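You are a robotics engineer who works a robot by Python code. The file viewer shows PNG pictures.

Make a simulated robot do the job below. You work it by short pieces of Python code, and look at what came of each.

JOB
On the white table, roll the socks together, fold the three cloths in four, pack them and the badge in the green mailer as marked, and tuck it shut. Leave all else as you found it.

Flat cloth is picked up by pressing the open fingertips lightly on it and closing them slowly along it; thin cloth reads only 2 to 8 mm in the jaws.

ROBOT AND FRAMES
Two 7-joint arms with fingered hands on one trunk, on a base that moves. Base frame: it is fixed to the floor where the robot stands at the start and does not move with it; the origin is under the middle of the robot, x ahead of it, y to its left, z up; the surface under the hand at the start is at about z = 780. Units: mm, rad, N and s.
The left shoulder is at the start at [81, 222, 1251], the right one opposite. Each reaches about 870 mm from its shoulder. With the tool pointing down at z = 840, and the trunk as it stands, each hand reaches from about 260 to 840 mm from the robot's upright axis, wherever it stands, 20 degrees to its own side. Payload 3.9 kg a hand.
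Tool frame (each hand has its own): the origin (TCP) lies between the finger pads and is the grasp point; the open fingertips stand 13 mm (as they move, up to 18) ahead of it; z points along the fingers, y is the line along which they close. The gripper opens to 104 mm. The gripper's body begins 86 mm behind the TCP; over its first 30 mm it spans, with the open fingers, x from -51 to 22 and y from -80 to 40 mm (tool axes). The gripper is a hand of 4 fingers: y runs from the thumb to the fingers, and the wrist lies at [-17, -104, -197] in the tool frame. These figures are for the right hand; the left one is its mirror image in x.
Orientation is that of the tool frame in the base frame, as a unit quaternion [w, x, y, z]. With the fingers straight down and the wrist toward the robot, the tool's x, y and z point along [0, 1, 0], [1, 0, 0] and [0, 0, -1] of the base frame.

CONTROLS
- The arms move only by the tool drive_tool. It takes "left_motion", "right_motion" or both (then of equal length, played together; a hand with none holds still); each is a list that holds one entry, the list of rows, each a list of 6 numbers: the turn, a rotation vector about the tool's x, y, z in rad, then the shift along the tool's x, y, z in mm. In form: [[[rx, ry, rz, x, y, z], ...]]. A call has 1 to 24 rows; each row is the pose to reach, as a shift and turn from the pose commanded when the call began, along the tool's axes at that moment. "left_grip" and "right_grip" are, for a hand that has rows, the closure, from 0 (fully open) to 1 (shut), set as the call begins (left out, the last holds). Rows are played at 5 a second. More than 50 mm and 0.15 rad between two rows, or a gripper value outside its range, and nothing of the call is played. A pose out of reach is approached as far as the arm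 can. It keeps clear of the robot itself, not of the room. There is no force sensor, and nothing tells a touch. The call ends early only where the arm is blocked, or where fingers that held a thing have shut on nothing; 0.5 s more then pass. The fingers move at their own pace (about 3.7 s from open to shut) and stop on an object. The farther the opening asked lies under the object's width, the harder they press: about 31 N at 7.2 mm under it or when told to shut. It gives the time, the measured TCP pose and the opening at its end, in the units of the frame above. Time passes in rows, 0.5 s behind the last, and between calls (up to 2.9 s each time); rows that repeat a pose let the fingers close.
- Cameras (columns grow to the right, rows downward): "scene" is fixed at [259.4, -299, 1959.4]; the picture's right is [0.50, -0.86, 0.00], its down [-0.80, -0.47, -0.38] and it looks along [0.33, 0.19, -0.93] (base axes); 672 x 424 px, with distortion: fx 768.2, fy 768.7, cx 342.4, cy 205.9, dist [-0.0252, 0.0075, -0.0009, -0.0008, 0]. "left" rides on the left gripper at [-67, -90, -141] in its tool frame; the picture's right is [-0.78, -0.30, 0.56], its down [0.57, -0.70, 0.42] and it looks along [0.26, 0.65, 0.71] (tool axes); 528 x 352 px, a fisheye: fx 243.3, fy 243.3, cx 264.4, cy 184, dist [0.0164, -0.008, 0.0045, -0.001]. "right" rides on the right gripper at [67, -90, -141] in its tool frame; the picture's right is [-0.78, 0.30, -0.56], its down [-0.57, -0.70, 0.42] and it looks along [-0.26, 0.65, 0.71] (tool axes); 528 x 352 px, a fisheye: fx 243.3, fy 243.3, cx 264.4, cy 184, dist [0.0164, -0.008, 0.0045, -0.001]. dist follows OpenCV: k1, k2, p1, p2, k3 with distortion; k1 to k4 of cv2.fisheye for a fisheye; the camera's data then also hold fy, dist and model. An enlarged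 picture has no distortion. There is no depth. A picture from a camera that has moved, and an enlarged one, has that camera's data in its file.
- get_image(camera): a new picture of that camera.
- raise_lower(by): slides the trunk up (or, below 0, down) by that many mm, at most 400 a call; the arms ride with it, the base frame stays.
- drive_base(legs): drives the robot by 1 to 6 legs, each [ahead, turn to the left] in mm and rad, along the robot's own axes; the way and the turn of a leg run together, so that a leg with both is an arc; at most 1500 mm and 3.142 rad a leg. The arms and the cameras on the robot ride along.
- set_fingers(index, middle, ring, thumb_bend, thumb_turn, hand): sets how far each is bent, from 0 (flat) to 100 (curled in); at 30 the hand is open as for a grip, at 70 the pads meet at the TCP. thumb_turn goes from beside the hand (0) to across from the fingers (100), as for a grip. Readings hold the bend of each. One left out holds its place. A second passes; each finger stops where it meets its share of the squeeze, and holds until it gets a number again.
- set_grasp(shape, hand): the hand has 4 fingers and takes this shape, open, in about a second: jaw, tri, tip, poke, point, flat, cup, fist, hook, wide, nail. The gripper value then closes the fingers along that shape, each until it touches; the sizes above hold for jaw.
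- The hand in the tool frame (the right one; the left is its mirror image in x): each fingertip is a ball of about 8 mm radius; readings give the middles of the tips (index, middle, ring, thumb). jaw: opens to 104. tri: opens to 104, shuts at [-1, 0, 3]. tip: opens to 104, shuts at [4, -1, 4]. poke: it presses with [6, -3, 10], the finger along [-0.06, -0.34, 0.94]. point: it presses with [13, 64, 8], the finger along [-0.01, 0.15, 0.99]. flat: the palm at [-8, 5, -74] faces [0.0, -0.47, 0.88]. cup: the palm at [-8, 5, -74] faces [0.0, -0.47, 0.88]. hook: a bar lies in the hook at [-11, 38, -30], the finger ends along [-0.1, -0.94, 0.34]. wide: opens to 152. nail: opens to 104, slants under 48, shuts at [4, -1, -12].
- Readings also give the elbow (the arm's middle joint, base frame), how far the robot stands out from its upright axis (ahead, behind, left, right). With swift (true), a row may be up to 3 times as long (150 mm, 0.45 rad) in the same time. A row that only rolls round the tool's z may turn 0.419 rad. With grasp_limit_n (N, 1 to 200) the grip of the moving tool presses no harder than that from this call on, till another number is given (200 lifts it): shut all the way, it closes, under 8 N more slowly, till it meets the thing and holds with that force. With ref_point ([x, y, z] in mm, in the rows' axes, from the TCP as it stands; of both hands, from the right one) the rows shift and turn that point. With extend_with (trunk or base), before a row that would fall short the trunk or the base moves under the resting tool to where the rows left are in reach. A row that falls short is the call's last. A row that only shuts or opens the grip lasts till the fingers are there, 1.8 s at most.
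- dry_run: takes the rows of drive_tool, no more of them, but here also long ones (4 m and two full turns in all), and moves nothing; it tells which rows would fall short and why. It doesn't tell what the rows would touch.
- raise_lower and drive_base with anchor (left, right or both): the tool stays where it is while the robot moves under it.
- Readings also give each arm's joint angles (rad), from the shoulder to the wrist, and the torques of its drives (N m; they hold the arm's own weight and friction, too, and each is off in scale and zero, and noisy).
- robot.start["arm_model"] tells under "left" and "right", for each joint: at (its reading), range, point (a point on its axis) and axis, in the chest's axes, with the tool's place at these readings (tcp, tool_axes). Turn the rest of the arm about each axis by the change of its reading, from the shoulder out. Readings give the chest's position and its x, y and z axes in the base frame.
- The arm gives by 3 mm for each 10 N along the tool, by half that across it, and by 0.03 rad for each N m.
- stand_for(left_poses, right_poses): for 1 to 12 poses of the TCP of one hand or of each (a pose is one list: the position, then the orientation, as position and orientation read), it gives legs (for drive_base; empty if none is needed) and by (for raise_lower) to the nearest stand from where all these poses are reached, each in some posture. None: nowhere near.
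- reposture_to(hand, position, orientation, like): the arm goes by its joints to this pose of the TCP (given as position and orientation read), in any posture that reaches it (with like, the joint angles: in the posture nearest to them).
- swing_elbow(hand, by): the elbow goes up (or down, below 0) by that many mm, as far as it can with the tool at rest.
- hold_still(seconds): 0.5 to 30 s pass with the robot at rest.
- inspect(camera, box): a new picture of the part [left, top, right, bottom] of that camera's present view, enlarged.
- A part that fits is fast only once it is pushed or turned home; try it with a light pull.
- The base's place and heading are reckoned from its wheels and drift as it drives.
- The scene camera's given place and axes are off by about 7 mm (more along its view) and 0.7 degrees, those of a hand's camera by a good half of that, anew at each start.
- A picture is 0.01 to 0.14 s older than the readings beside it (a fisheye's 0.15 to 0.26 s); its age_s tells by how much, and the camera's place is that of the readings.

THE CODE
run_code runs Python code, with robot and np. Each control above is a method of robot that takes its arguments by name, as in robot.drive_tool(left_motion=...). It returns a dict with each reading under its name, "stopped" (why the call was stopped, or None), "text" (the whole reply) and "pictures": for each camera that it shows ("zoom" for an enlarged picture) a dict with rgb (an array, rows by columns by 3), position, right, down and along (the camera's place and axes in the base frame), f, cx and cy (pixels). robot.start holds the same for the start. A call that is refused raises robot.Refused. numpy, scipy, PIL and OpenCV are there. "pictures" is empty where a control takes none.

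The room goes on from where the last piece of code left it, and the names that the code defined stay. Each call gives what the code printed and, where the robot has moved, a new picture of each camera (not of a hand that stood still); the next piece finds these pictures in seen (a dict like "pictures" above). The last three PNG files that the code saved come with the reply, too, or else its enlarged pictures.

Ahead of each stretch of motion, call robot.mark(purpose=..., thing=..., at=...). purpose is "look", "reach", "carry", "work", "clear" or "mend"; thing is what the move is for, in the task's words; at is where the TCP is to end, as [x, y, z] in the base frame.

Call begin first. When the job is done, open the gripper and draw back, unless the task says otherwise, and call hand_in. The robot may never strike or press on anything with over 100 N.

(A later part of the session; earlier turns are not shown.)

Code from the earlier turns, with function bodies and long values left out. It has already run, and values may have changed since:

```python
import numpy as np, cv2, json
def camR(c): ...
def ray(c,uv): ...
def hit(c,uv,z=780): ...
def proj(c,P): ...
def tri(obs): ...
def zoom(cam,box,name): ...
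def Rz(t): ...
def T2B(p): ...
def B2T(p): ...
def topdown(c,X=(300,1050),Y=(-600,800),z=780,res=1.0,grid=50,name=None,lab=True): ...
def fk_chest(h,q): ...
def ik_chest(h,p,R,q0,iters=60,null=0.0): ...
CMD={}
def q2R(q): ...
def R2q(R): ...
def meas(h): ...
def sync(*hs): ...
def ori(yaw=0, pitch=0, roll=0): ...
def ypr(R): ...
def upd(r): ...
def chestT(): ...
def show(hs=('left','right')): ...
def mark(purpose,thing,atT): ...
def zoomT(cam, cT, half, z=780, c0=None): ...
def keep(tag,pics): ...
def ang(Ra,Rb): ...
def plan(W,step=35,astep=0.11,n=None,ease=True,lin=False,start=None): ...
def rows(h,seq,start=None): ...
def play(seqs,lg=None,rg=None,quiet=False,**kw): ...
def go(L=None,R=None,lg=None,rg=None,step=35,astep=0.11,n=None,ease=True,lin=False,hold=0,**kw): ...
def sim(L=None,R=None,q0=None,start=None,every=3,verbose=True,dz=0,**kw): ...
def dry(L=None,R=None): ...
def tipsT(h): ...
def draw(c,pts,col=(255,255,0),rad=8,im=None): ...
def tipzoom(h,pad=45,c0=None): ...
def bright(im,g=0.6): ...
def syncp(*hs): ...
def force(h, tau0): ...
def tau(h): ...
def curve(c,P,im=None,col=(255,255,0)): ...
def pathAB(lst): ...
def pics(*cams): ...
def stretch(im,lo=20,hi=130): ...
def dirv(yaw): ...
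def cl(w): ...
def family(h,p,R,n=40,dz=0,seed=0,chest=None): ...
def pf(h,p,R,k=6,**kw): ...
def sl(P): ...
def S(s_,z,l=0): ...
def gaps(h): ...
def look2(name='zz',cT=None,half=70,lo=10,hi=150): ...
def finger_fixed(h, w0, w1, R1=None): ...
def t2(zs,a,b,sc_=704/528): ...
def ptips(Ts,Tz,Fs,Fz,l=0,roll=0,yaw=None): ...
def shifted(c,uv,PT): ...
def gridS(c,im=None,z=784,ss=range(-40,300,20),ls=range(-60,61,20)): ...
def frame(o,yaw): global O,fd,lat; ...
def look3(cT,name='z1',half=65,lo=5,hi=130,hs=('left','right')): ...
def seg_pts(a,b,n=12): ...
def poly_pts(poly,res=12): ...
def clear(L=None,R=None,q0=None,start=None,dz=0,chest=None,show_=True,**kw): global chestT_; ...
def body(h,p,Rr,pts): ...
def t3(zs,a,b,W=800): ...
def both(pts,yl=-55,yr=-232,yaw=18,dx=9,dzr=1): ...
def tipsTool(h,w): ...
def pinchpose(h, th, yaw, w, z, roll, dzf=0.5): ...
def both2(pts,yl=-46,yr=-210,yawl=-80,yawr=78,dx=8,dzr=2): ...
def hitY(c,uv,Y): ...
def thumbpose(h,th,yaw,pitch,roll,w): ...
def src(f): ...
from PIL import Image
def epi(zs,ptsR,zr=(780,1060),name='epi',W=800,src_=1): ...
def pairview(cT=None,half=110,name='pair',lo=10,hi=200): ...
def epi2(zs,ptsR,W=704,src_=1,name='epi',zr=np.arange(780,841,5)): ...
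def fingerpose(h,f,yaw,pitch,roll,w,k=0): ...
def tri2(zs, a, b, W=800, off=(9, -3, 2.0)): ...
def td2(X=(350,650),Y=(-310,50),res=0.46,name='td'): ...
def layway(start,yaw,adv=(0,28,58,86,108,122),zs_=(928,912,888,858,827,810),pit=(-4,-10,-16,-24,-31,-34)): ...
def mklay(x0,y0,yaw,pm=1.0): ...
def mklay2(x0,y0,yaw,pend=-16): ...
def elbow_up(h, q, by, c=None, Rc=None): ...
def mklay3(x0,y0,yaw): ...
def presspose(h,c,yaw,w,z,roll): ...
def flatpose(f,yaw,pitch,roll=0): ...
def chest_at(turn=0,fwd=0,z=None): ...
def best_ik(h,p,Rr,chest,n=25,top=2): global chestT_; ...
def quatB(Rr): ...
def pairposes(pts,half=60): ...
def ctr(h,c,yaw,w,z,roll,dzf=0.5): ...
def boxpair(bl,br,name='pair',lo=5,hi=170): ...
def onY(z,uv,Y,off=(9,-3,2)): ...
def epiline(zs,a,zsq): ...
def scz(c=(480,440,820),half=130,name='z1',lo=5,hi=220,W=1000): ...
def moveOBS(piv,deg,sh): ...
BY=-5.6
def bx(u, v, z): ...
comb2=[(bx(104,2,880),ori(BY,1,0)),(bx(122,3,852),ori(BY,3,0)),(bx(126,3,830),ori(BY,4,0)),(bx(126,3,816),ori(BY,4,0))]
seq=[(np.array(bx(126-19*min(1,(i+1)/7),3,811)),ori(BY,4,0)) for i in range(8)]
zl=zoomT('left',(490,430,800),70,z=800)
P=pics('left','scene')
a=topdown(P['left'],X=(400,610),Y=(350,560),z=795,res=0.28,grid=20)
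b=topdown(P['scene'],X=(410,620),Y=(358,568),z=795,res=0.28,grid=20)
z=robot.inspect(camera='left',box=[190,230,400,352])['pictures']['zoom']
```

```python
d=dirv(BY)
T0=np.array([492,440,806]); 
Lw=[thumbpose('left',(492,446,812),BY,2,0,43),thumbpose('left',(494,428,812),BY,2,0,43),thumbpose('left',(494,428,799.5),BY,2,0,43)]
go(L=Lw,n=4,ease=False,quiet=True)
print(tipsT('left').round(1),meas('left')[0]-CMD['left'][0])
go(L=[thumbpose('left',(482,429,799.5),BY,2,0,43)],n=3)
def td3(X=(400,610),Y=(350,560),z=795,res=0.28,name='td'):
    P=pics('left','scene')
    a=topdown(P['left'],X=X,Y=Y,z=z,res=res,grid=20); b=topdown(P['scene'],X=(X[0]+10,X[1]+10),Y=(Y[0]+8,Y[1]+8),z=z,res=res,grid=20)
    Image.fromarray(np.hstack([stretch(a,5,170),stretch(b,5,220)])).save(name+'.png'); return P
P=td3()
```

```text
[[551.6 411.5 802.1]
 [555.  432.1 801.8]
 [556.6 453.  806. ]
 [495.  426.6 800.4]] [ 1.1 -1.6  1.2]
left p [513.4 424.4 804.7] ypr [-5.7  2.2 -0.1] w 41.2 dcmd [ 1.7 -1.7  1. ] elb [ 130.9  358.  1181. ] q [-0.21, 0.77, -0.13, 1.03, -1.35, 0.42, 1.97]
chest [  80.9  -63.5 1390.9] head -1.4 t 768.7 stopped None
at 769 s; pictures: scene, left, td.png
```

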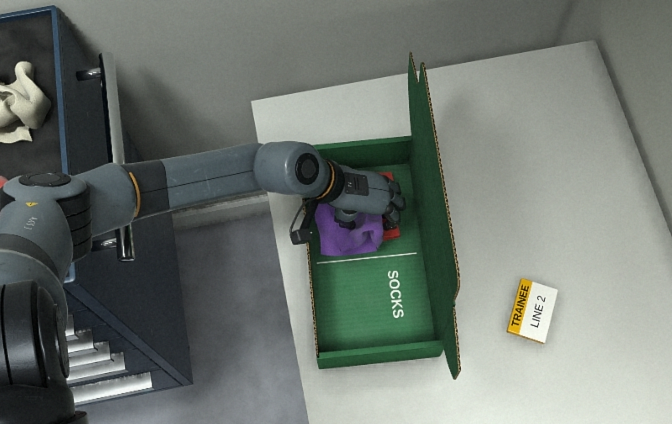

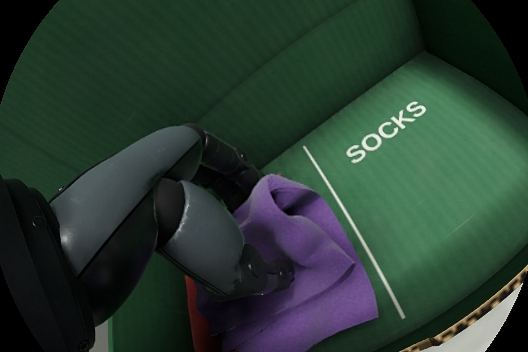

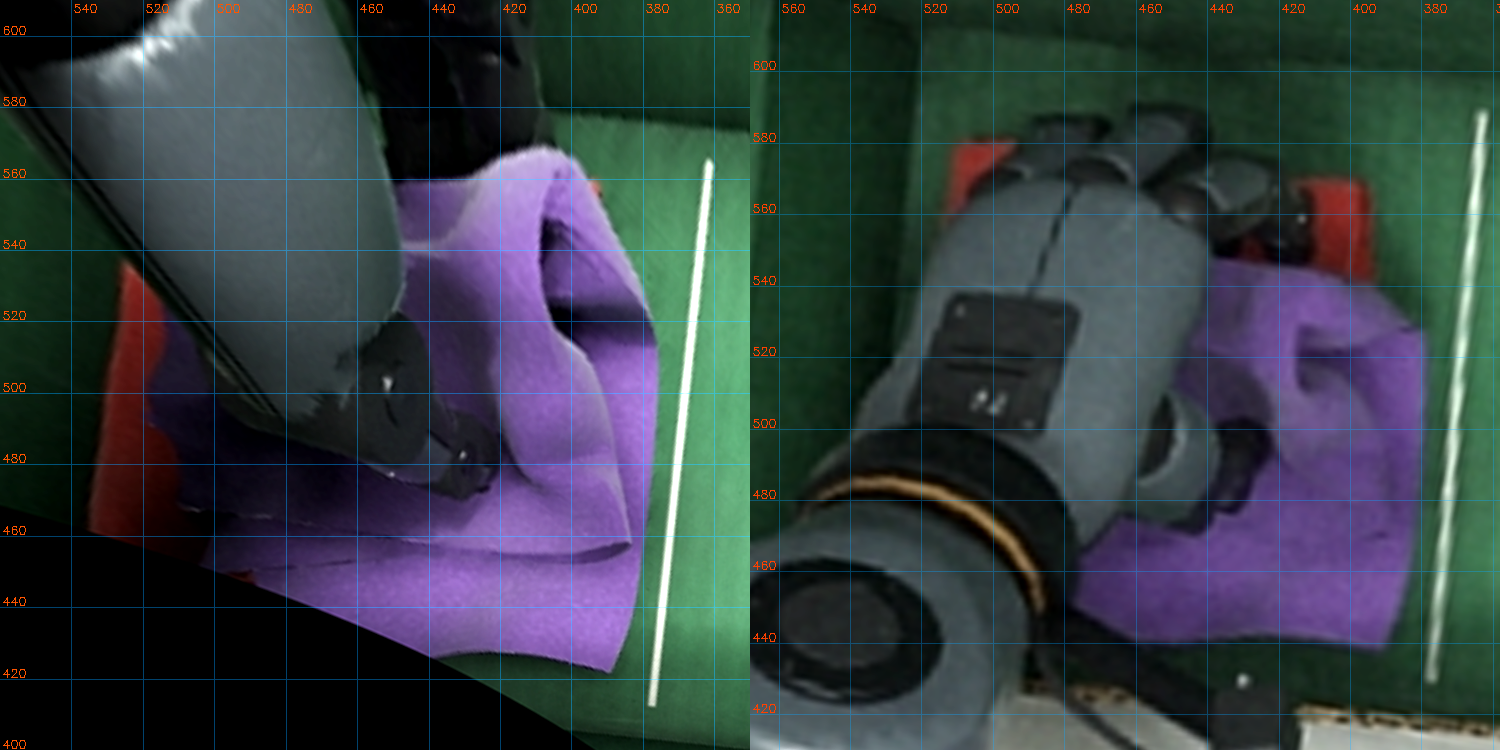

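```python
Lw=[((513,424,835),ori(BY,2,0)),((500,420,885),ori(-35,0,0)),((492,408,885),ori(-88,0,3))]
r=clear(L=Lw)
t=dry(L=Lw)
mark('mend','purple cloth',(492,408,815))
if 'every row' in t:
    go(L=Lw[:1],n=2,quiet=True)
    go(L=Lw[1:],lg=cl(38))
    P=td3()
```

```text
left n 15 ikerr 0.2 margin 0.64 (6, 14) {'lid': (22, 'fing', 3), 'walls': (33, 'fing', 0), 'cab': (126, 'elbow', 0)} q [0.07, 0.98, -0.28, 0.85, -1.32, 1.37, 0.9] elb [ 208.7  391.7 1226.4]
arms (474, 'upper', 'upper', 0)
every row is in reach
left fingertips at the last pose, as now bent (base frame): [[604.0, -113.0, 881.0], [618.0, -128.0, 882.0], [632.0, -143.0, 887.0], [653.0, -80.0, 882.0]]
left p [492.8 406.7 884.5] ypr [-88.    0.3   2.9] w 37.8 dcmd [ 0.8 -1.3 -0.5] elb [ 210.4  392.  1227.1] q [0.08, 0.98, -0.3, 0.85, -1.31, 1.37, 0.89]
chest [  81.8  -63.3 1391.3] head -1.4 t 773.2 stopped None
at 773 s; pictures: scene, left, td.png
```

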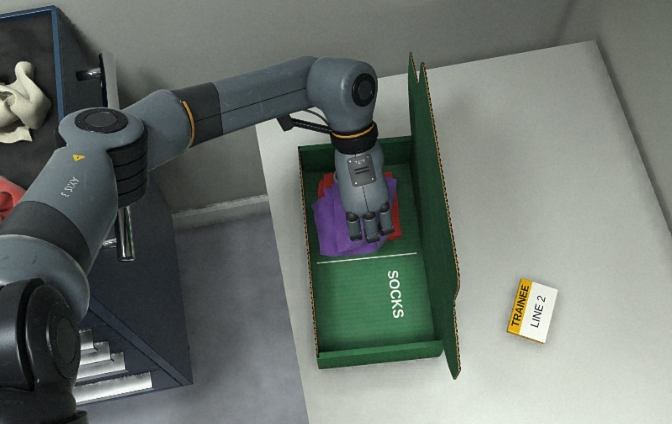

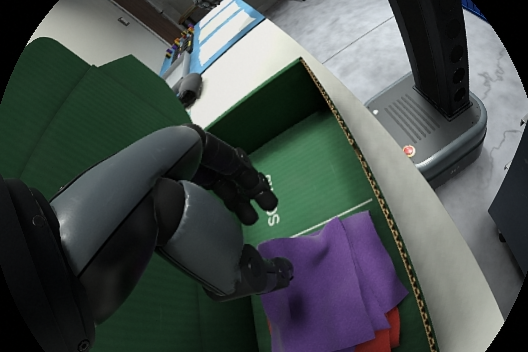

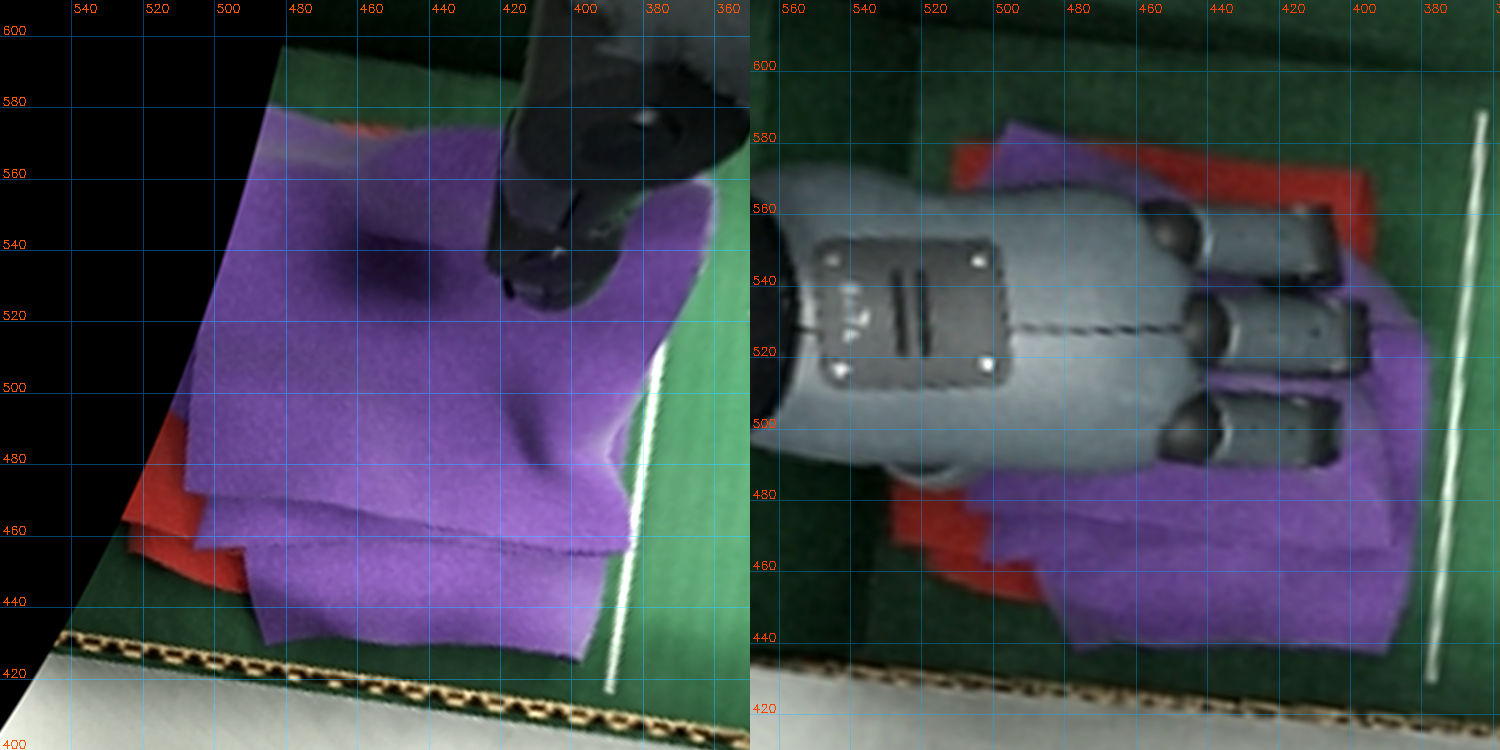

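```python
pL=pinchpose('left',(471,439),-90,44,804.5,0,-0.5)
print(pL[0],ypr(pL[1])); print((tipsTool('left',44)@pL[1].T+pL[0]).round(1))
r=clear(L=[pL]); t=dry(L=[pL])
mark('mend','purple cloth',pL[0])
if 'every row' in t:
    go(L=[(pL[0]+[0,0,25],pL[1]),pL],lg=cl(44),step=24)
    print(tipsT('left').round(1))
    a=scz((475,410,805),55)
    zl=zoomT('left',(470,405,805),45,z=805)
    Image.fromarray(stretch(zl['rgb'],3,140)).resize((900,int(900*zl['rgb'].shape[0]/zl['rgb'].shape[1])),Image.LANCZOS).save('z2.png')
```

```text
[471.  408.6 807.9] [-90.    0.5   0. ]
[[462.1 379.  804.9]
 [482.5 378.6 804. ]
 [503.  379.6 807.9]
 [471.  439.  804.5]]
left n 4 ikerr 0.1 margin 0.39 (4, 3) {'lid': (32, 'wrist', 0), 'walls': (39, 'palm', 3), 'cab': (193, 'elbow', 3)} q [0.25, 0.82, -0.4, 0.42, -1.36, 1.38, 0.65] elb [ 257.8  353.9 1200. ]
arms (475, 'upper', 'upper', 3)
every row is in reach
left fingertips at the last pose, as now bent (base frame): [[592.0, -94.0, 804.0], [605.0, -109.0, 804.0], [619.0, -126.0, 808.0], [639.0, -65.0, 805.0]]
left p [471.9 406.9 808.3] ypr [-89.9   0.6  -0.1] w 43.1 dcmd [ 0.9 -1.7  0.4] elb [ 258.1  353.7 1199.9] q [0.26, 0.82, -0.41, 0.42, -1.35, 1.38, 0.66]
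chest [  81.4  -63.3 1391.4] head -1.4 t 774.7 stopped None
[[462.1 377.7 803.9]
 [483.3 376.9 804.5]
 [503.5 376.5 808.2]
 [471.1 437.2 804.7]]
at 775 s; pictures: scene, left, z1.png, z2.png
```

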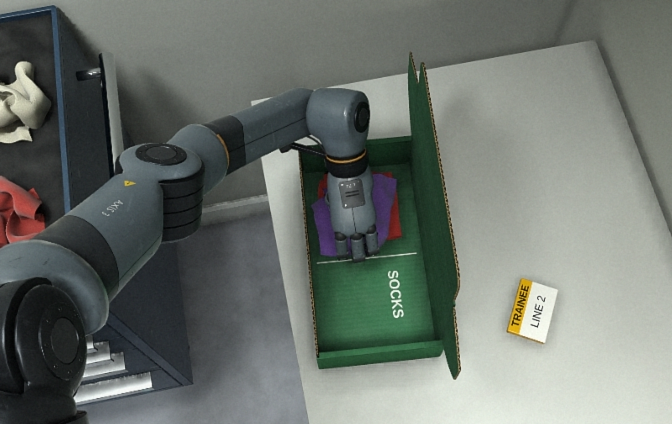

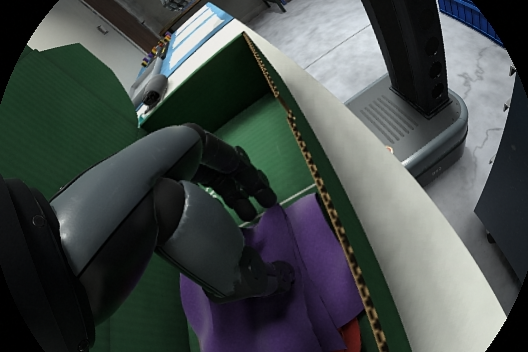

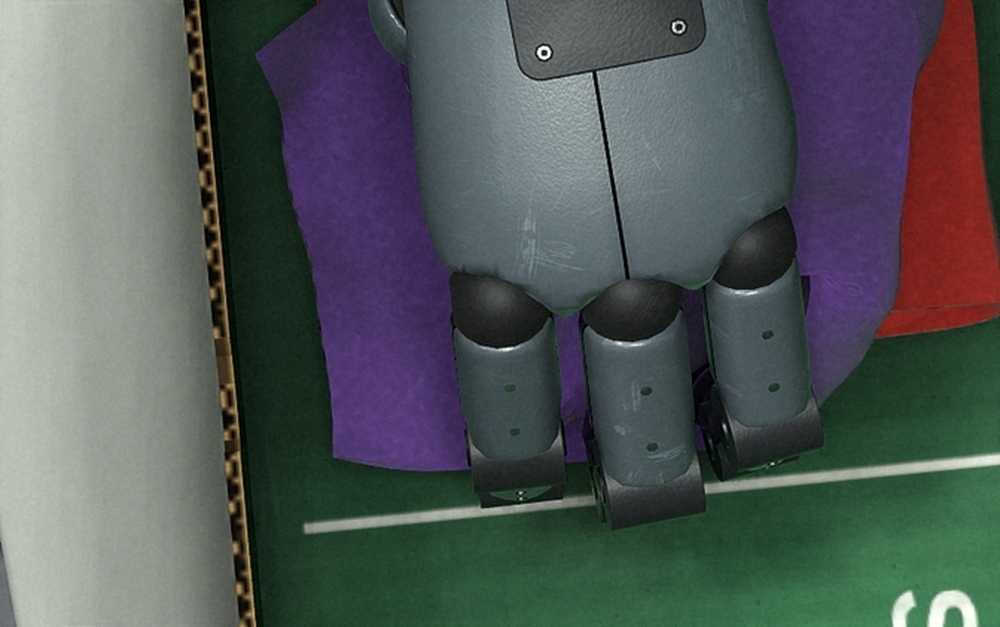

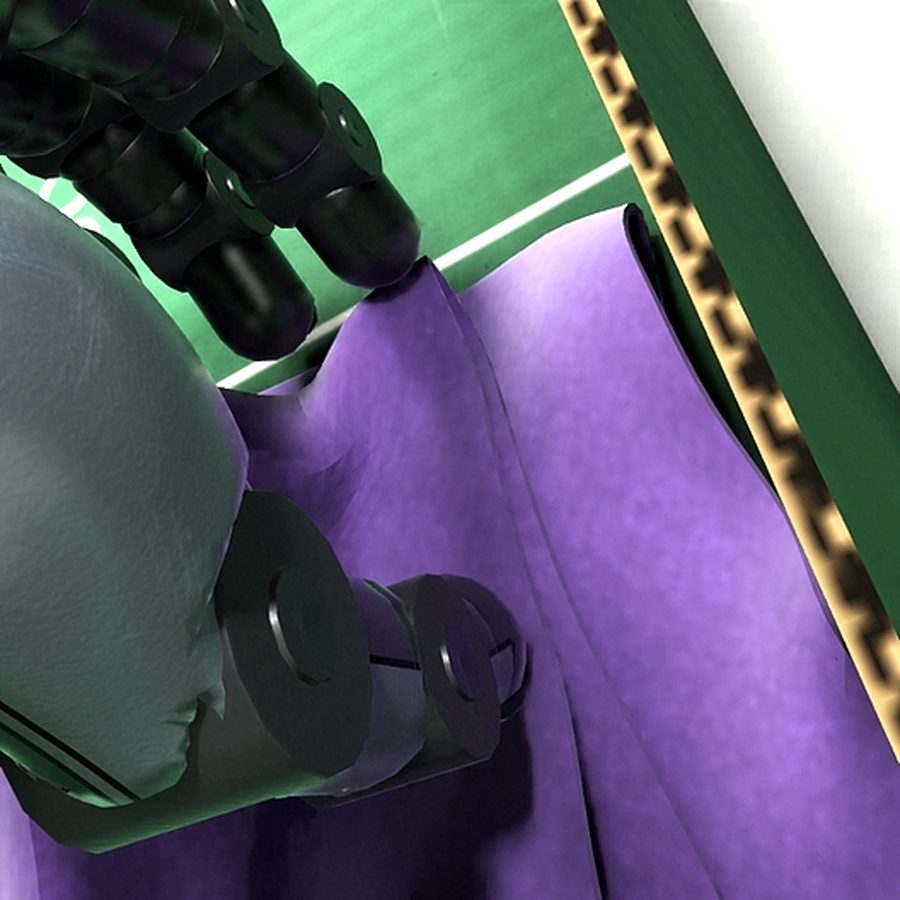

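```python
pL=pinchpose('left',(474,434),-90,44,802.5,0,-2.5)
go(L=[(pL[0]+[0,0,3],pL[1]),pL],n=2,ease=False)
print(tipsT('left').round(1))
seq=[(pL[0]+np.array([0,10,0])*min(1,(i+1)/7),pL[1]) for i in range(9)]
play({'left':seq},lg=1.0,grasp_limit_n=14)
print(gaps('left'))
zl=zoomT('left',(470,410,805),50,z=805)
Image.fromarray(stretch(zl['rgb'],3,140)).resize((900,int(900*zl['rgb'].shape[0]/zl['rgb'].shape[1])),Image.LANCZOS).save('z2.png')
a=scz((475,420,805),70)
```

```text
left p [474.1 402.1 805.1] ypr [-90.1  -1.3  -0.2] w 43.2 dcmd [ 0.1 -1.4  0.1] elb [ 251.6  355.6 1199.9] q [0.23, 0.83, -0.42, 0.49, -1.37, 1.34, 0.7]
chest [  81.3  -63.2 1391.3] head -1.4 t 775.5 stopped None
[[464.2 373.  799.8]
 [485.4 372.2 800.3]
 [505.7 371.5 804. ]
 [473.5 432.5 802.5]]
left p [474.7 412.1 806.4] ypr [-90.1  -1.2  -0.2] w 0.0 dcmd [ 0.7 -1.5  1.4] elb [ 262.2  352.5 1201.2] q [0.27, 0.82, -0.43, 0.41, -1.36, 1.36, 0.66]
chest [  80.5  -64.  1391.3] head -1.4 t 777.8 stopped None
[ 4.4  3.9 16. ]
at 778 s; pictures: scene, left, z2.png, z1.png
```

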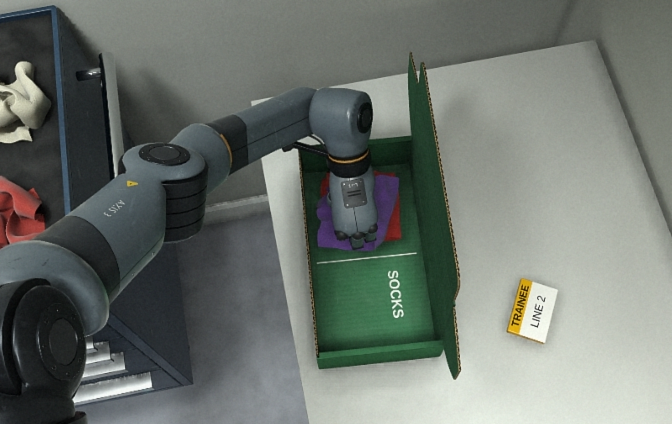

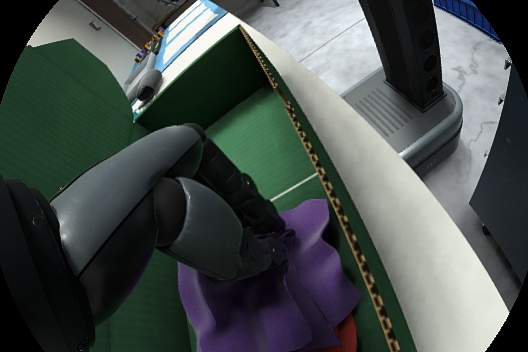

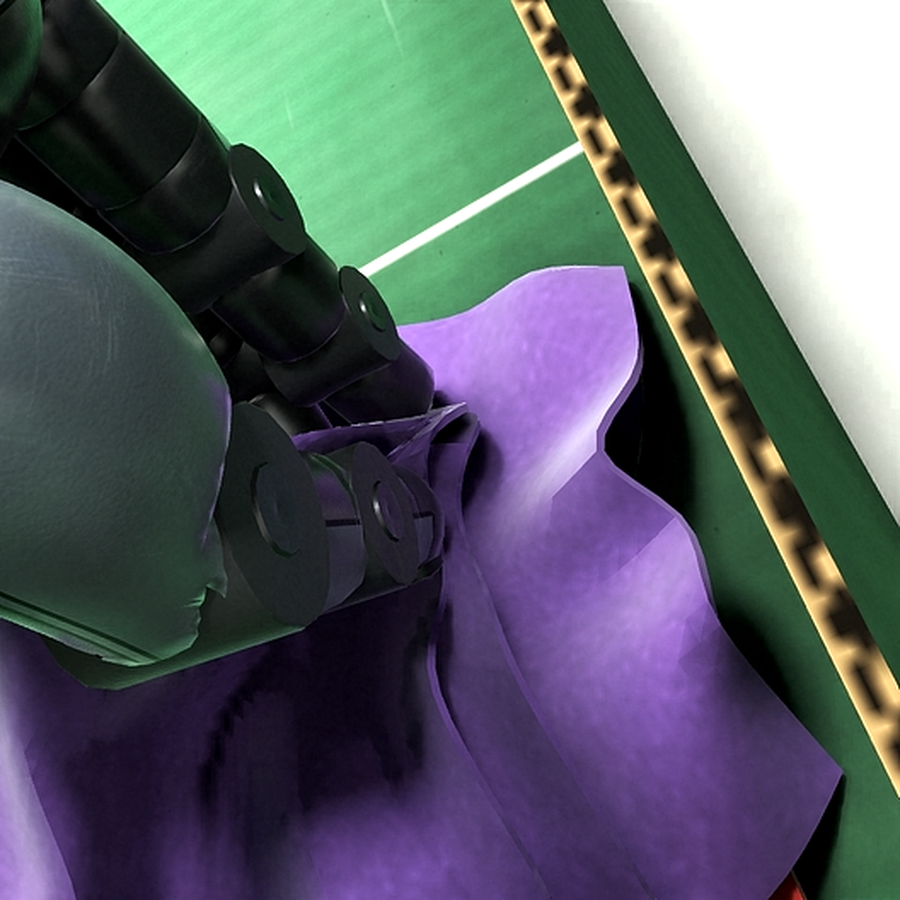

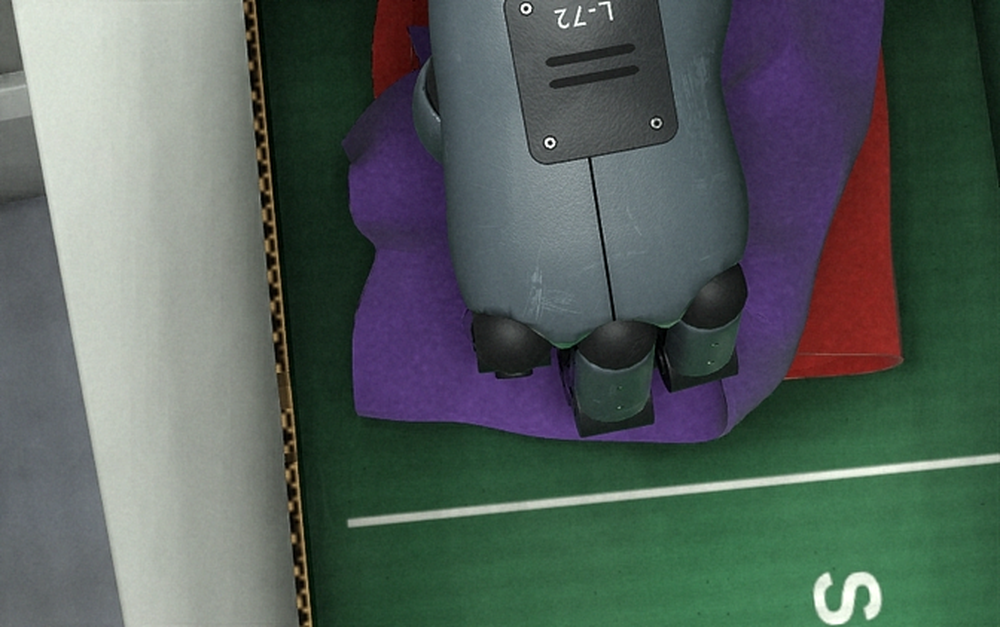

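```python
Lw=[((478,413,835),ori(-90,0,0)),((490,418,900),ori(-90,0,4))]
r=clear(L=Lw)
mark('mend','purple cloth',(545,-140,800))
go(L=Lw,step=24)
print(gaps('left'))
zl=zoomT('left',(485,445,820),80,z=820)
Image.fromarray(stretch(zl['rgb'],3,150)).resize((900,int(900*zl['rgb'].shape[0]/zl['rgb'].shape[1])),Image.LANCZOS).save('z2.png')
a=scz((490,440,805),90)
```

```text
left n 4 ikerr 0.1 margin 0.46 (4, 0) {'lid': (30, 'wrist', 3), 'walls': (47, 'thumb', 0), 'cab': (199, 'elbow', 0)} q [0.07, 1.03, -0.3, 0.87, -1.28, 1.39, 0.86] elb [ 206.   398.6 1237.1]
arms (478, 'upper', 'upper', 0)
left p [490.8 416.7 899.7] ypr [-90.3   0.2   3.9] w 0.0 dcmd [ 0.8 -1.3 -0.3] elb [ 206.3  396.6 1233.9] q [0.06, 1.01, -0.26, 0.87, -1.31, 1.4, 0.86]
chest [  81.2  -63.2 1392.1] head -1.4 t 779.7 stopped None
[ 2.5  2.6 14.9]
at 780 s; pictures: scene, left, z2.png, z1.png
```

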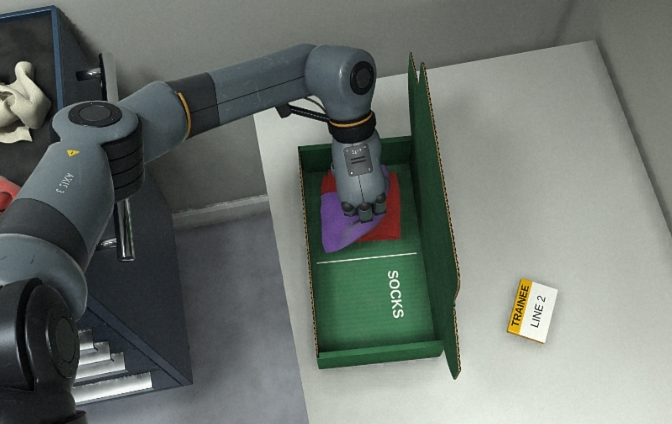

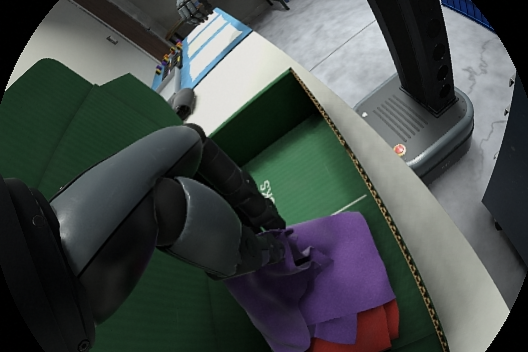

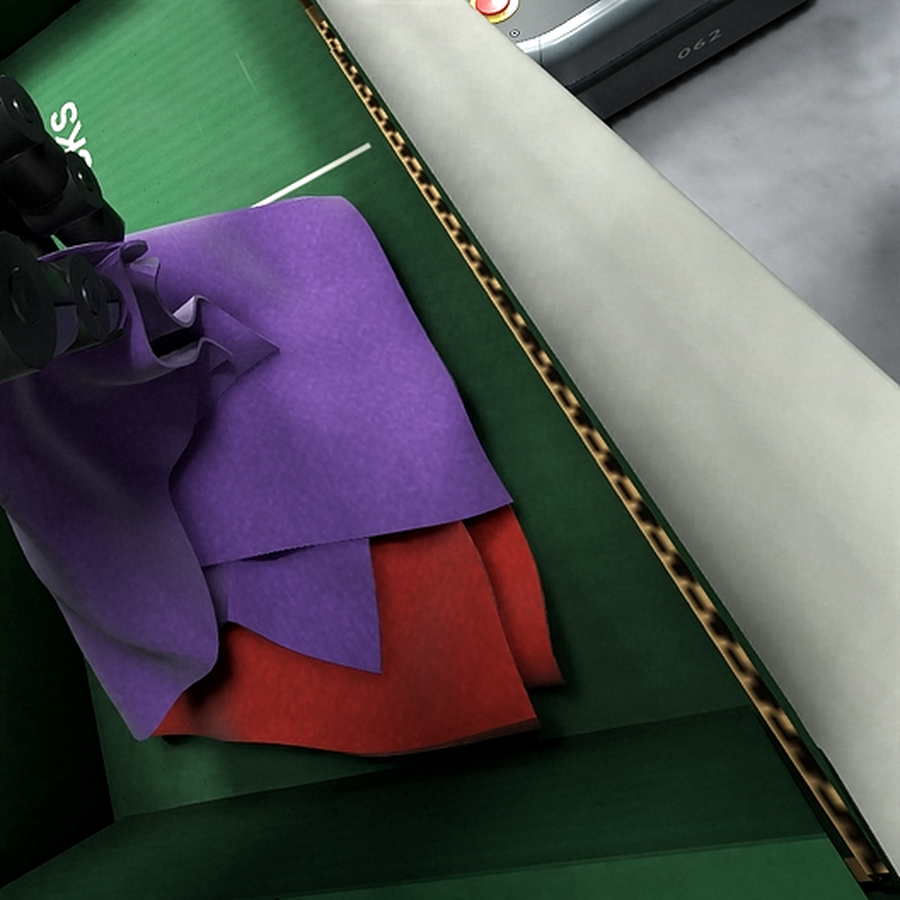

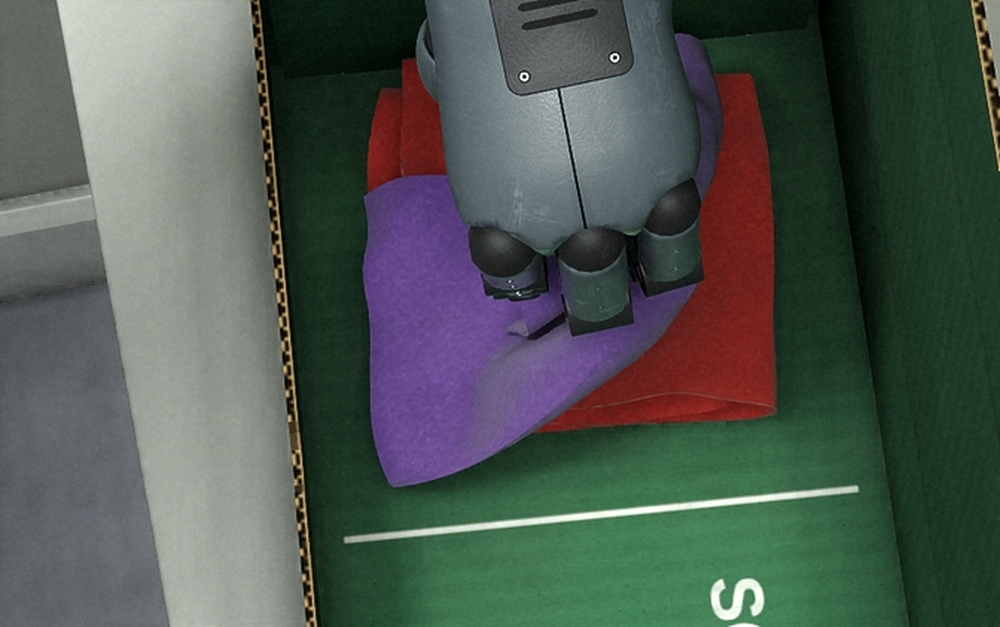

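```python
Lw=[((484,420,970),ori(-90,0,3)),((478,410,1040),ori(-85,0,0))]
r=clear(L=Lw); t=dry(L=Lw)
if 'every row' in t:
    go(L=Lw,step=30)
    print(gaps('left'))
    P=pics('left','right','scene')
    zl=zoomT('right',(478,410,920),130,z=920,c0=P['right'])
    Image.fromarray(stretch(zl['rgb'],3,200)).resize((900,int(900*zl['rgb'].shape[0]/zl['rgb'].shape[1])),Image.LANCZOS).save('z2.png')
    a=scz((490,430,900),110)
```

```text
left n 6 ikerr 0.0 margin 0.54 (6, 5) {'lid': (28, 'wrist', 2), 'walls': (72, 'fing', 0), 'cab': (226, 'elbow', 0)} q [-0.18, 1.27, -0.04, 1.28, -1.17, 1.47, 1.23] elb [ 159.3  434.6 1303.3]
arms (486, 'upper', 'upper', 0)
every row is in reach
left fingertips at the last pose, as now bent (base frame): [[615.0, -87.0, 1035.0], [629.0, -98.0, 1034.0], [644.0, -108.0, 1039.0], [633.0, -80.0, 1036.0]]
left p [ 479.2  409.5 1040. ] ypr [-85.    0.1  -0.2] w 0.0 dcmd [ 1.2 -0.5  0. ] elb [ 160.9  434.3 1300.9] q [-0.17, 1.27, -0.04, 1.28, -1.17, 1.48, 1.23]
chest [  81.2  -63.1 1390.8] head -1.4 t 781.9 stopped None
[ 2.5  2.6 14.9]
at 784 s; pictures: scene, left, z2.png, z1.png
```

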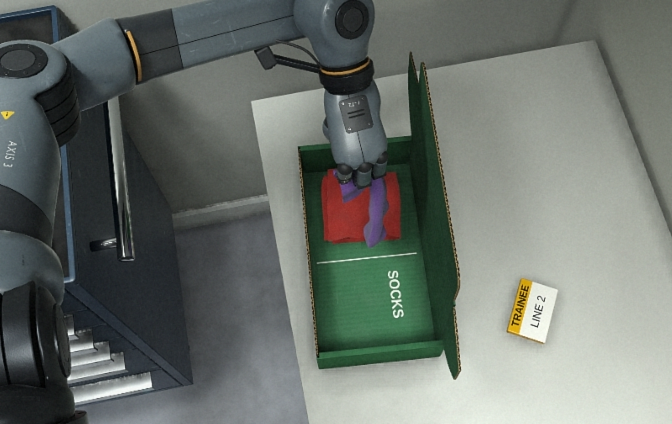

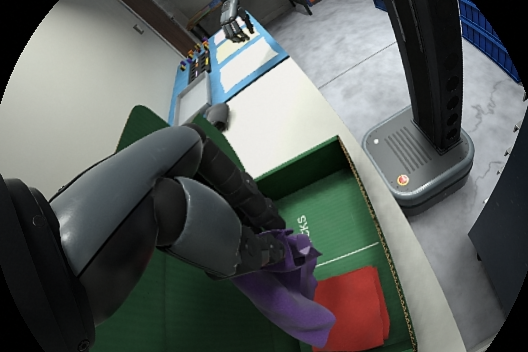

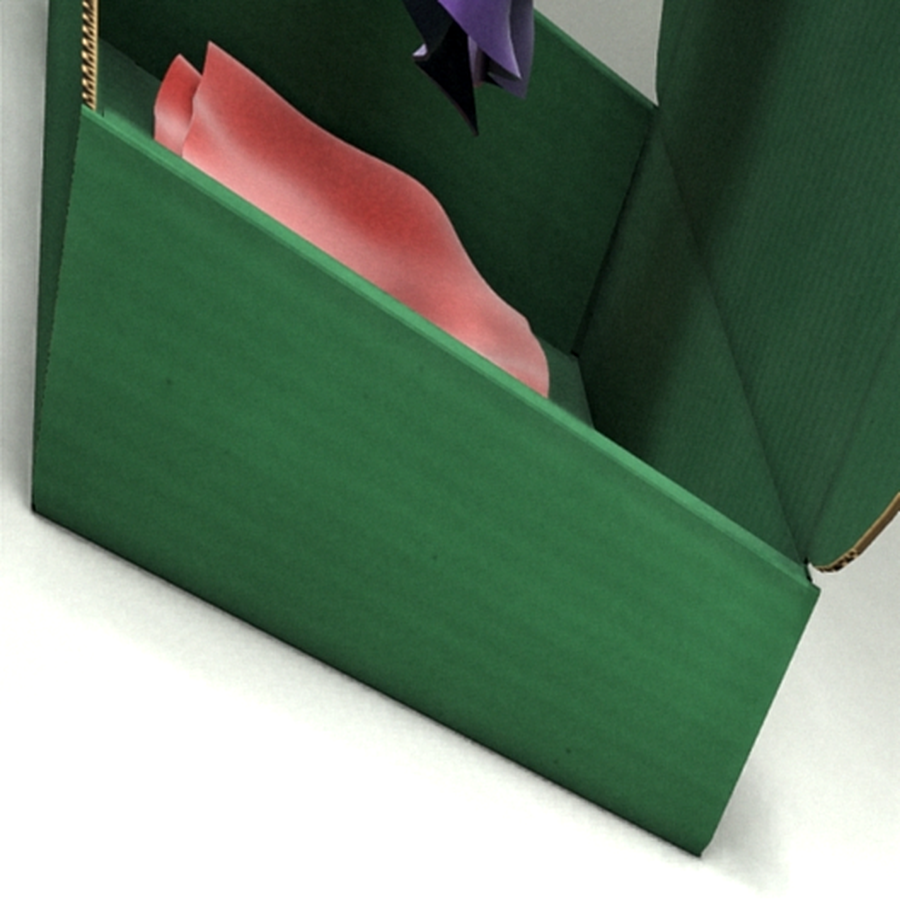

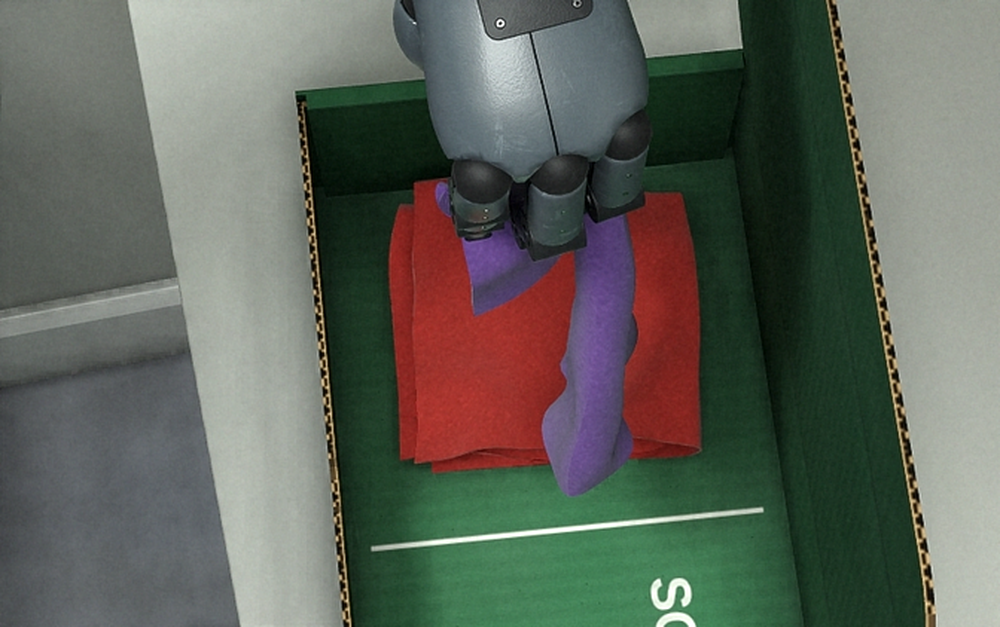

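```python
Lw=[((455,300,1035),ori(-62,0,0)),((452,170,1010),ori(-50,0,0)),((460,60,965),ori(-32,0,0)),((478,-20,915),ori(-18,0,0)),((510,-100,855),ori(-8,0,0)),((538,-160,812),ori(-3,0,0))]
r=clear(L=Lw,step=36); t=dry(L=Lw)
if 'every row' in t:
    go(L=Lw,step=36)
    print(gaps('left'))
    td2(X=(360,640),Y=(-220,140),res=0.46,name='td')
    zs=pairview((490,-50,790),half=120,name='pair',lo=5,hi=200)
```

```text
left n 20 ikerr 70.5 margin 0.03 (7, 9) {'lid': (37, 'fing', 6), 'walls': (128, 'thumb', 8), 'cab': (117, 'upper', 11)} q [-0.06, -0.11, -0.24, 1.18, -2.83, 0.43, 2.97] elb [ 167.3  118.5 1103.2]
arms (51, 'cam', 'fing', 19)
every row is in reach
left fingertips at the last pose, as now bent (base frame): [[233.0, -518.0, 809.0], [247.0, -506.0, 808.0], [259.0, -493.0, 813.0], [229.0, -500.0, 810.0]]
left p [ 538.1 -161.6  813.5] ypr [-3.3  0.1 -0. ] w 0.0 dcmd [ 0.1 -1.6  1.5] elb [ 380.4  150.9 1195.9] q [0.85, 0.19, -1.86, 1.26, 0.14, -1.07, 1.99]
chest [  81.2  -63.5 1391.8] head -1.4 t 791.7 stopped None
[ 3.7  2.  13.4]
at 792 s; pictures: scene, left, td.png, pair.png
```

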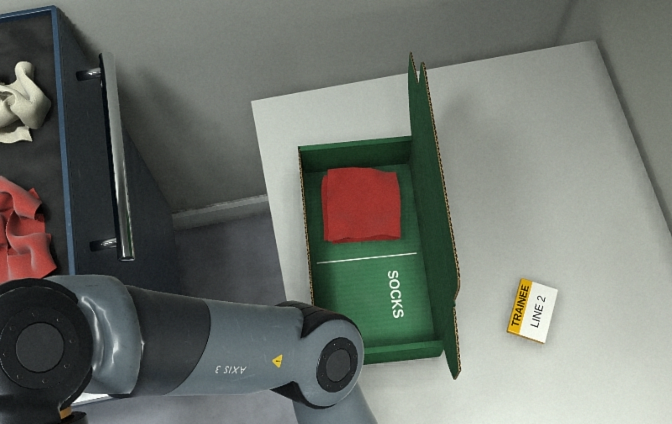

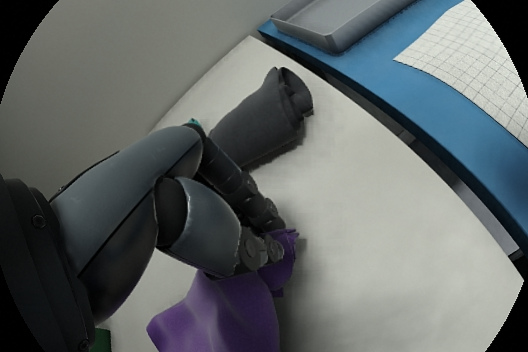

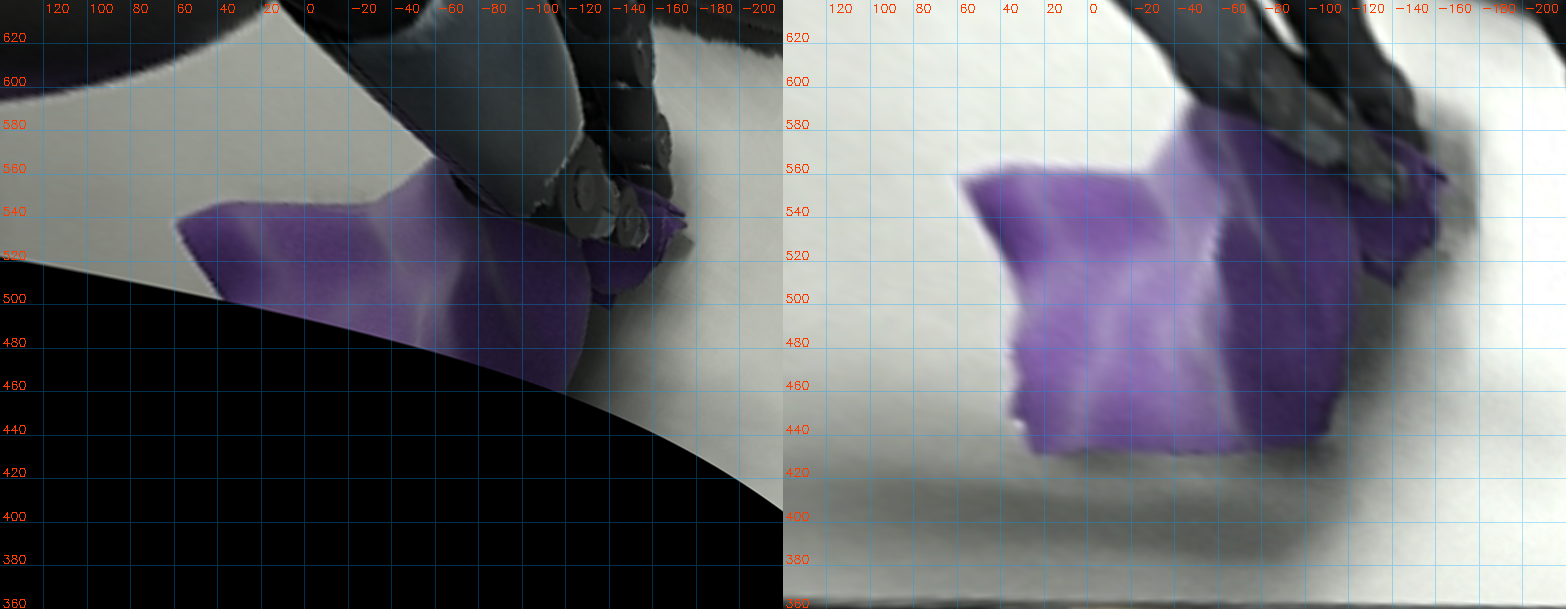

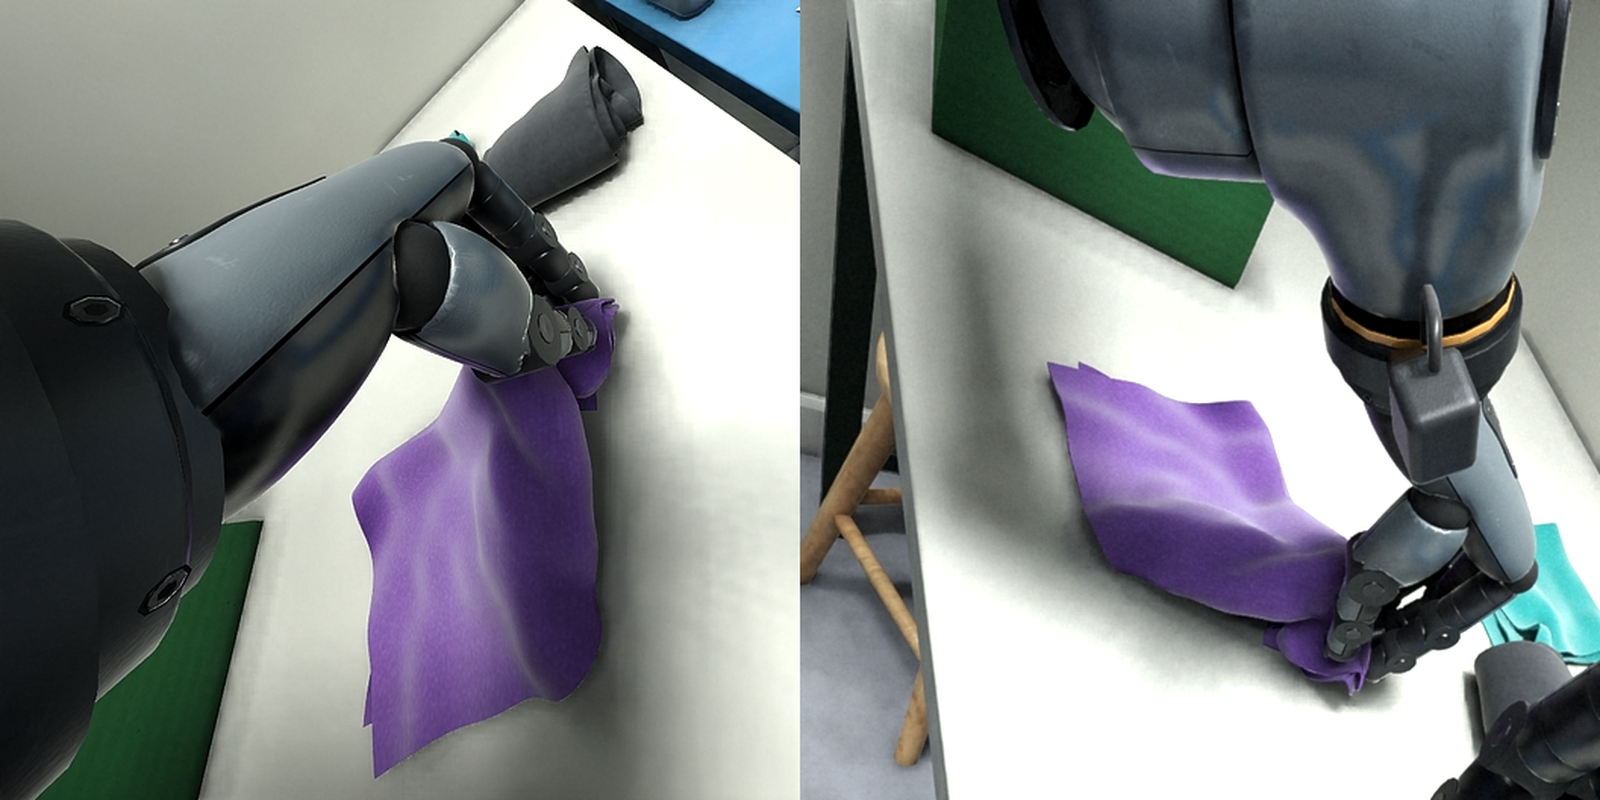

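```python
Lw=[((515,-158,865),ori(-8,0,0)),((470,-150,912),ori(-15,0,0))]
r=clear(L=Lw,step=30); t=dry(L=Lw)
if 'every row' in t:
    go(L=Lw,step=30)
    zs=pairview((470,-110,840),half=100,name='pair',lo=5,hi=200)
```

```text
left n 6 ikerr 0.2 margin 0.63 (2, 0) {'lid': (115, 'elbow', 3), 'walls': (228, 'elbow', 0), 'cab': (360, 'upper', 0)} q [0.96, 0.45, -1.86, 1.84, 0.1, -1.25, 1.89] elb [ 406.7  215.  1238. ]
arms (51, 'cam', 'fing', 0)
every row is in reach
left fingertips at the last pose, as now bent (base frame): [[194.0, -460.0, 909.0], [210.0, -451.0, 908.0], [225.0, -440.0, 913.0], [196.0, -440.0, 910.0]]
left p [ 469.6 -150.9  913.4] ypr [-15.2   0.3  -0.2] w 0.0 dcmd [-0.4 -0.9  1.4] elb [ 407.6  214.8 1238.8] q [0.96, 0.45, -1.87, 1.85, 0.1, -1.25, 1.9]
chest [  81.3  -63.6 1391.6] head -1.4 t 793.4 stopped None
at 794 s; pictures: scene, left, pair.png
```

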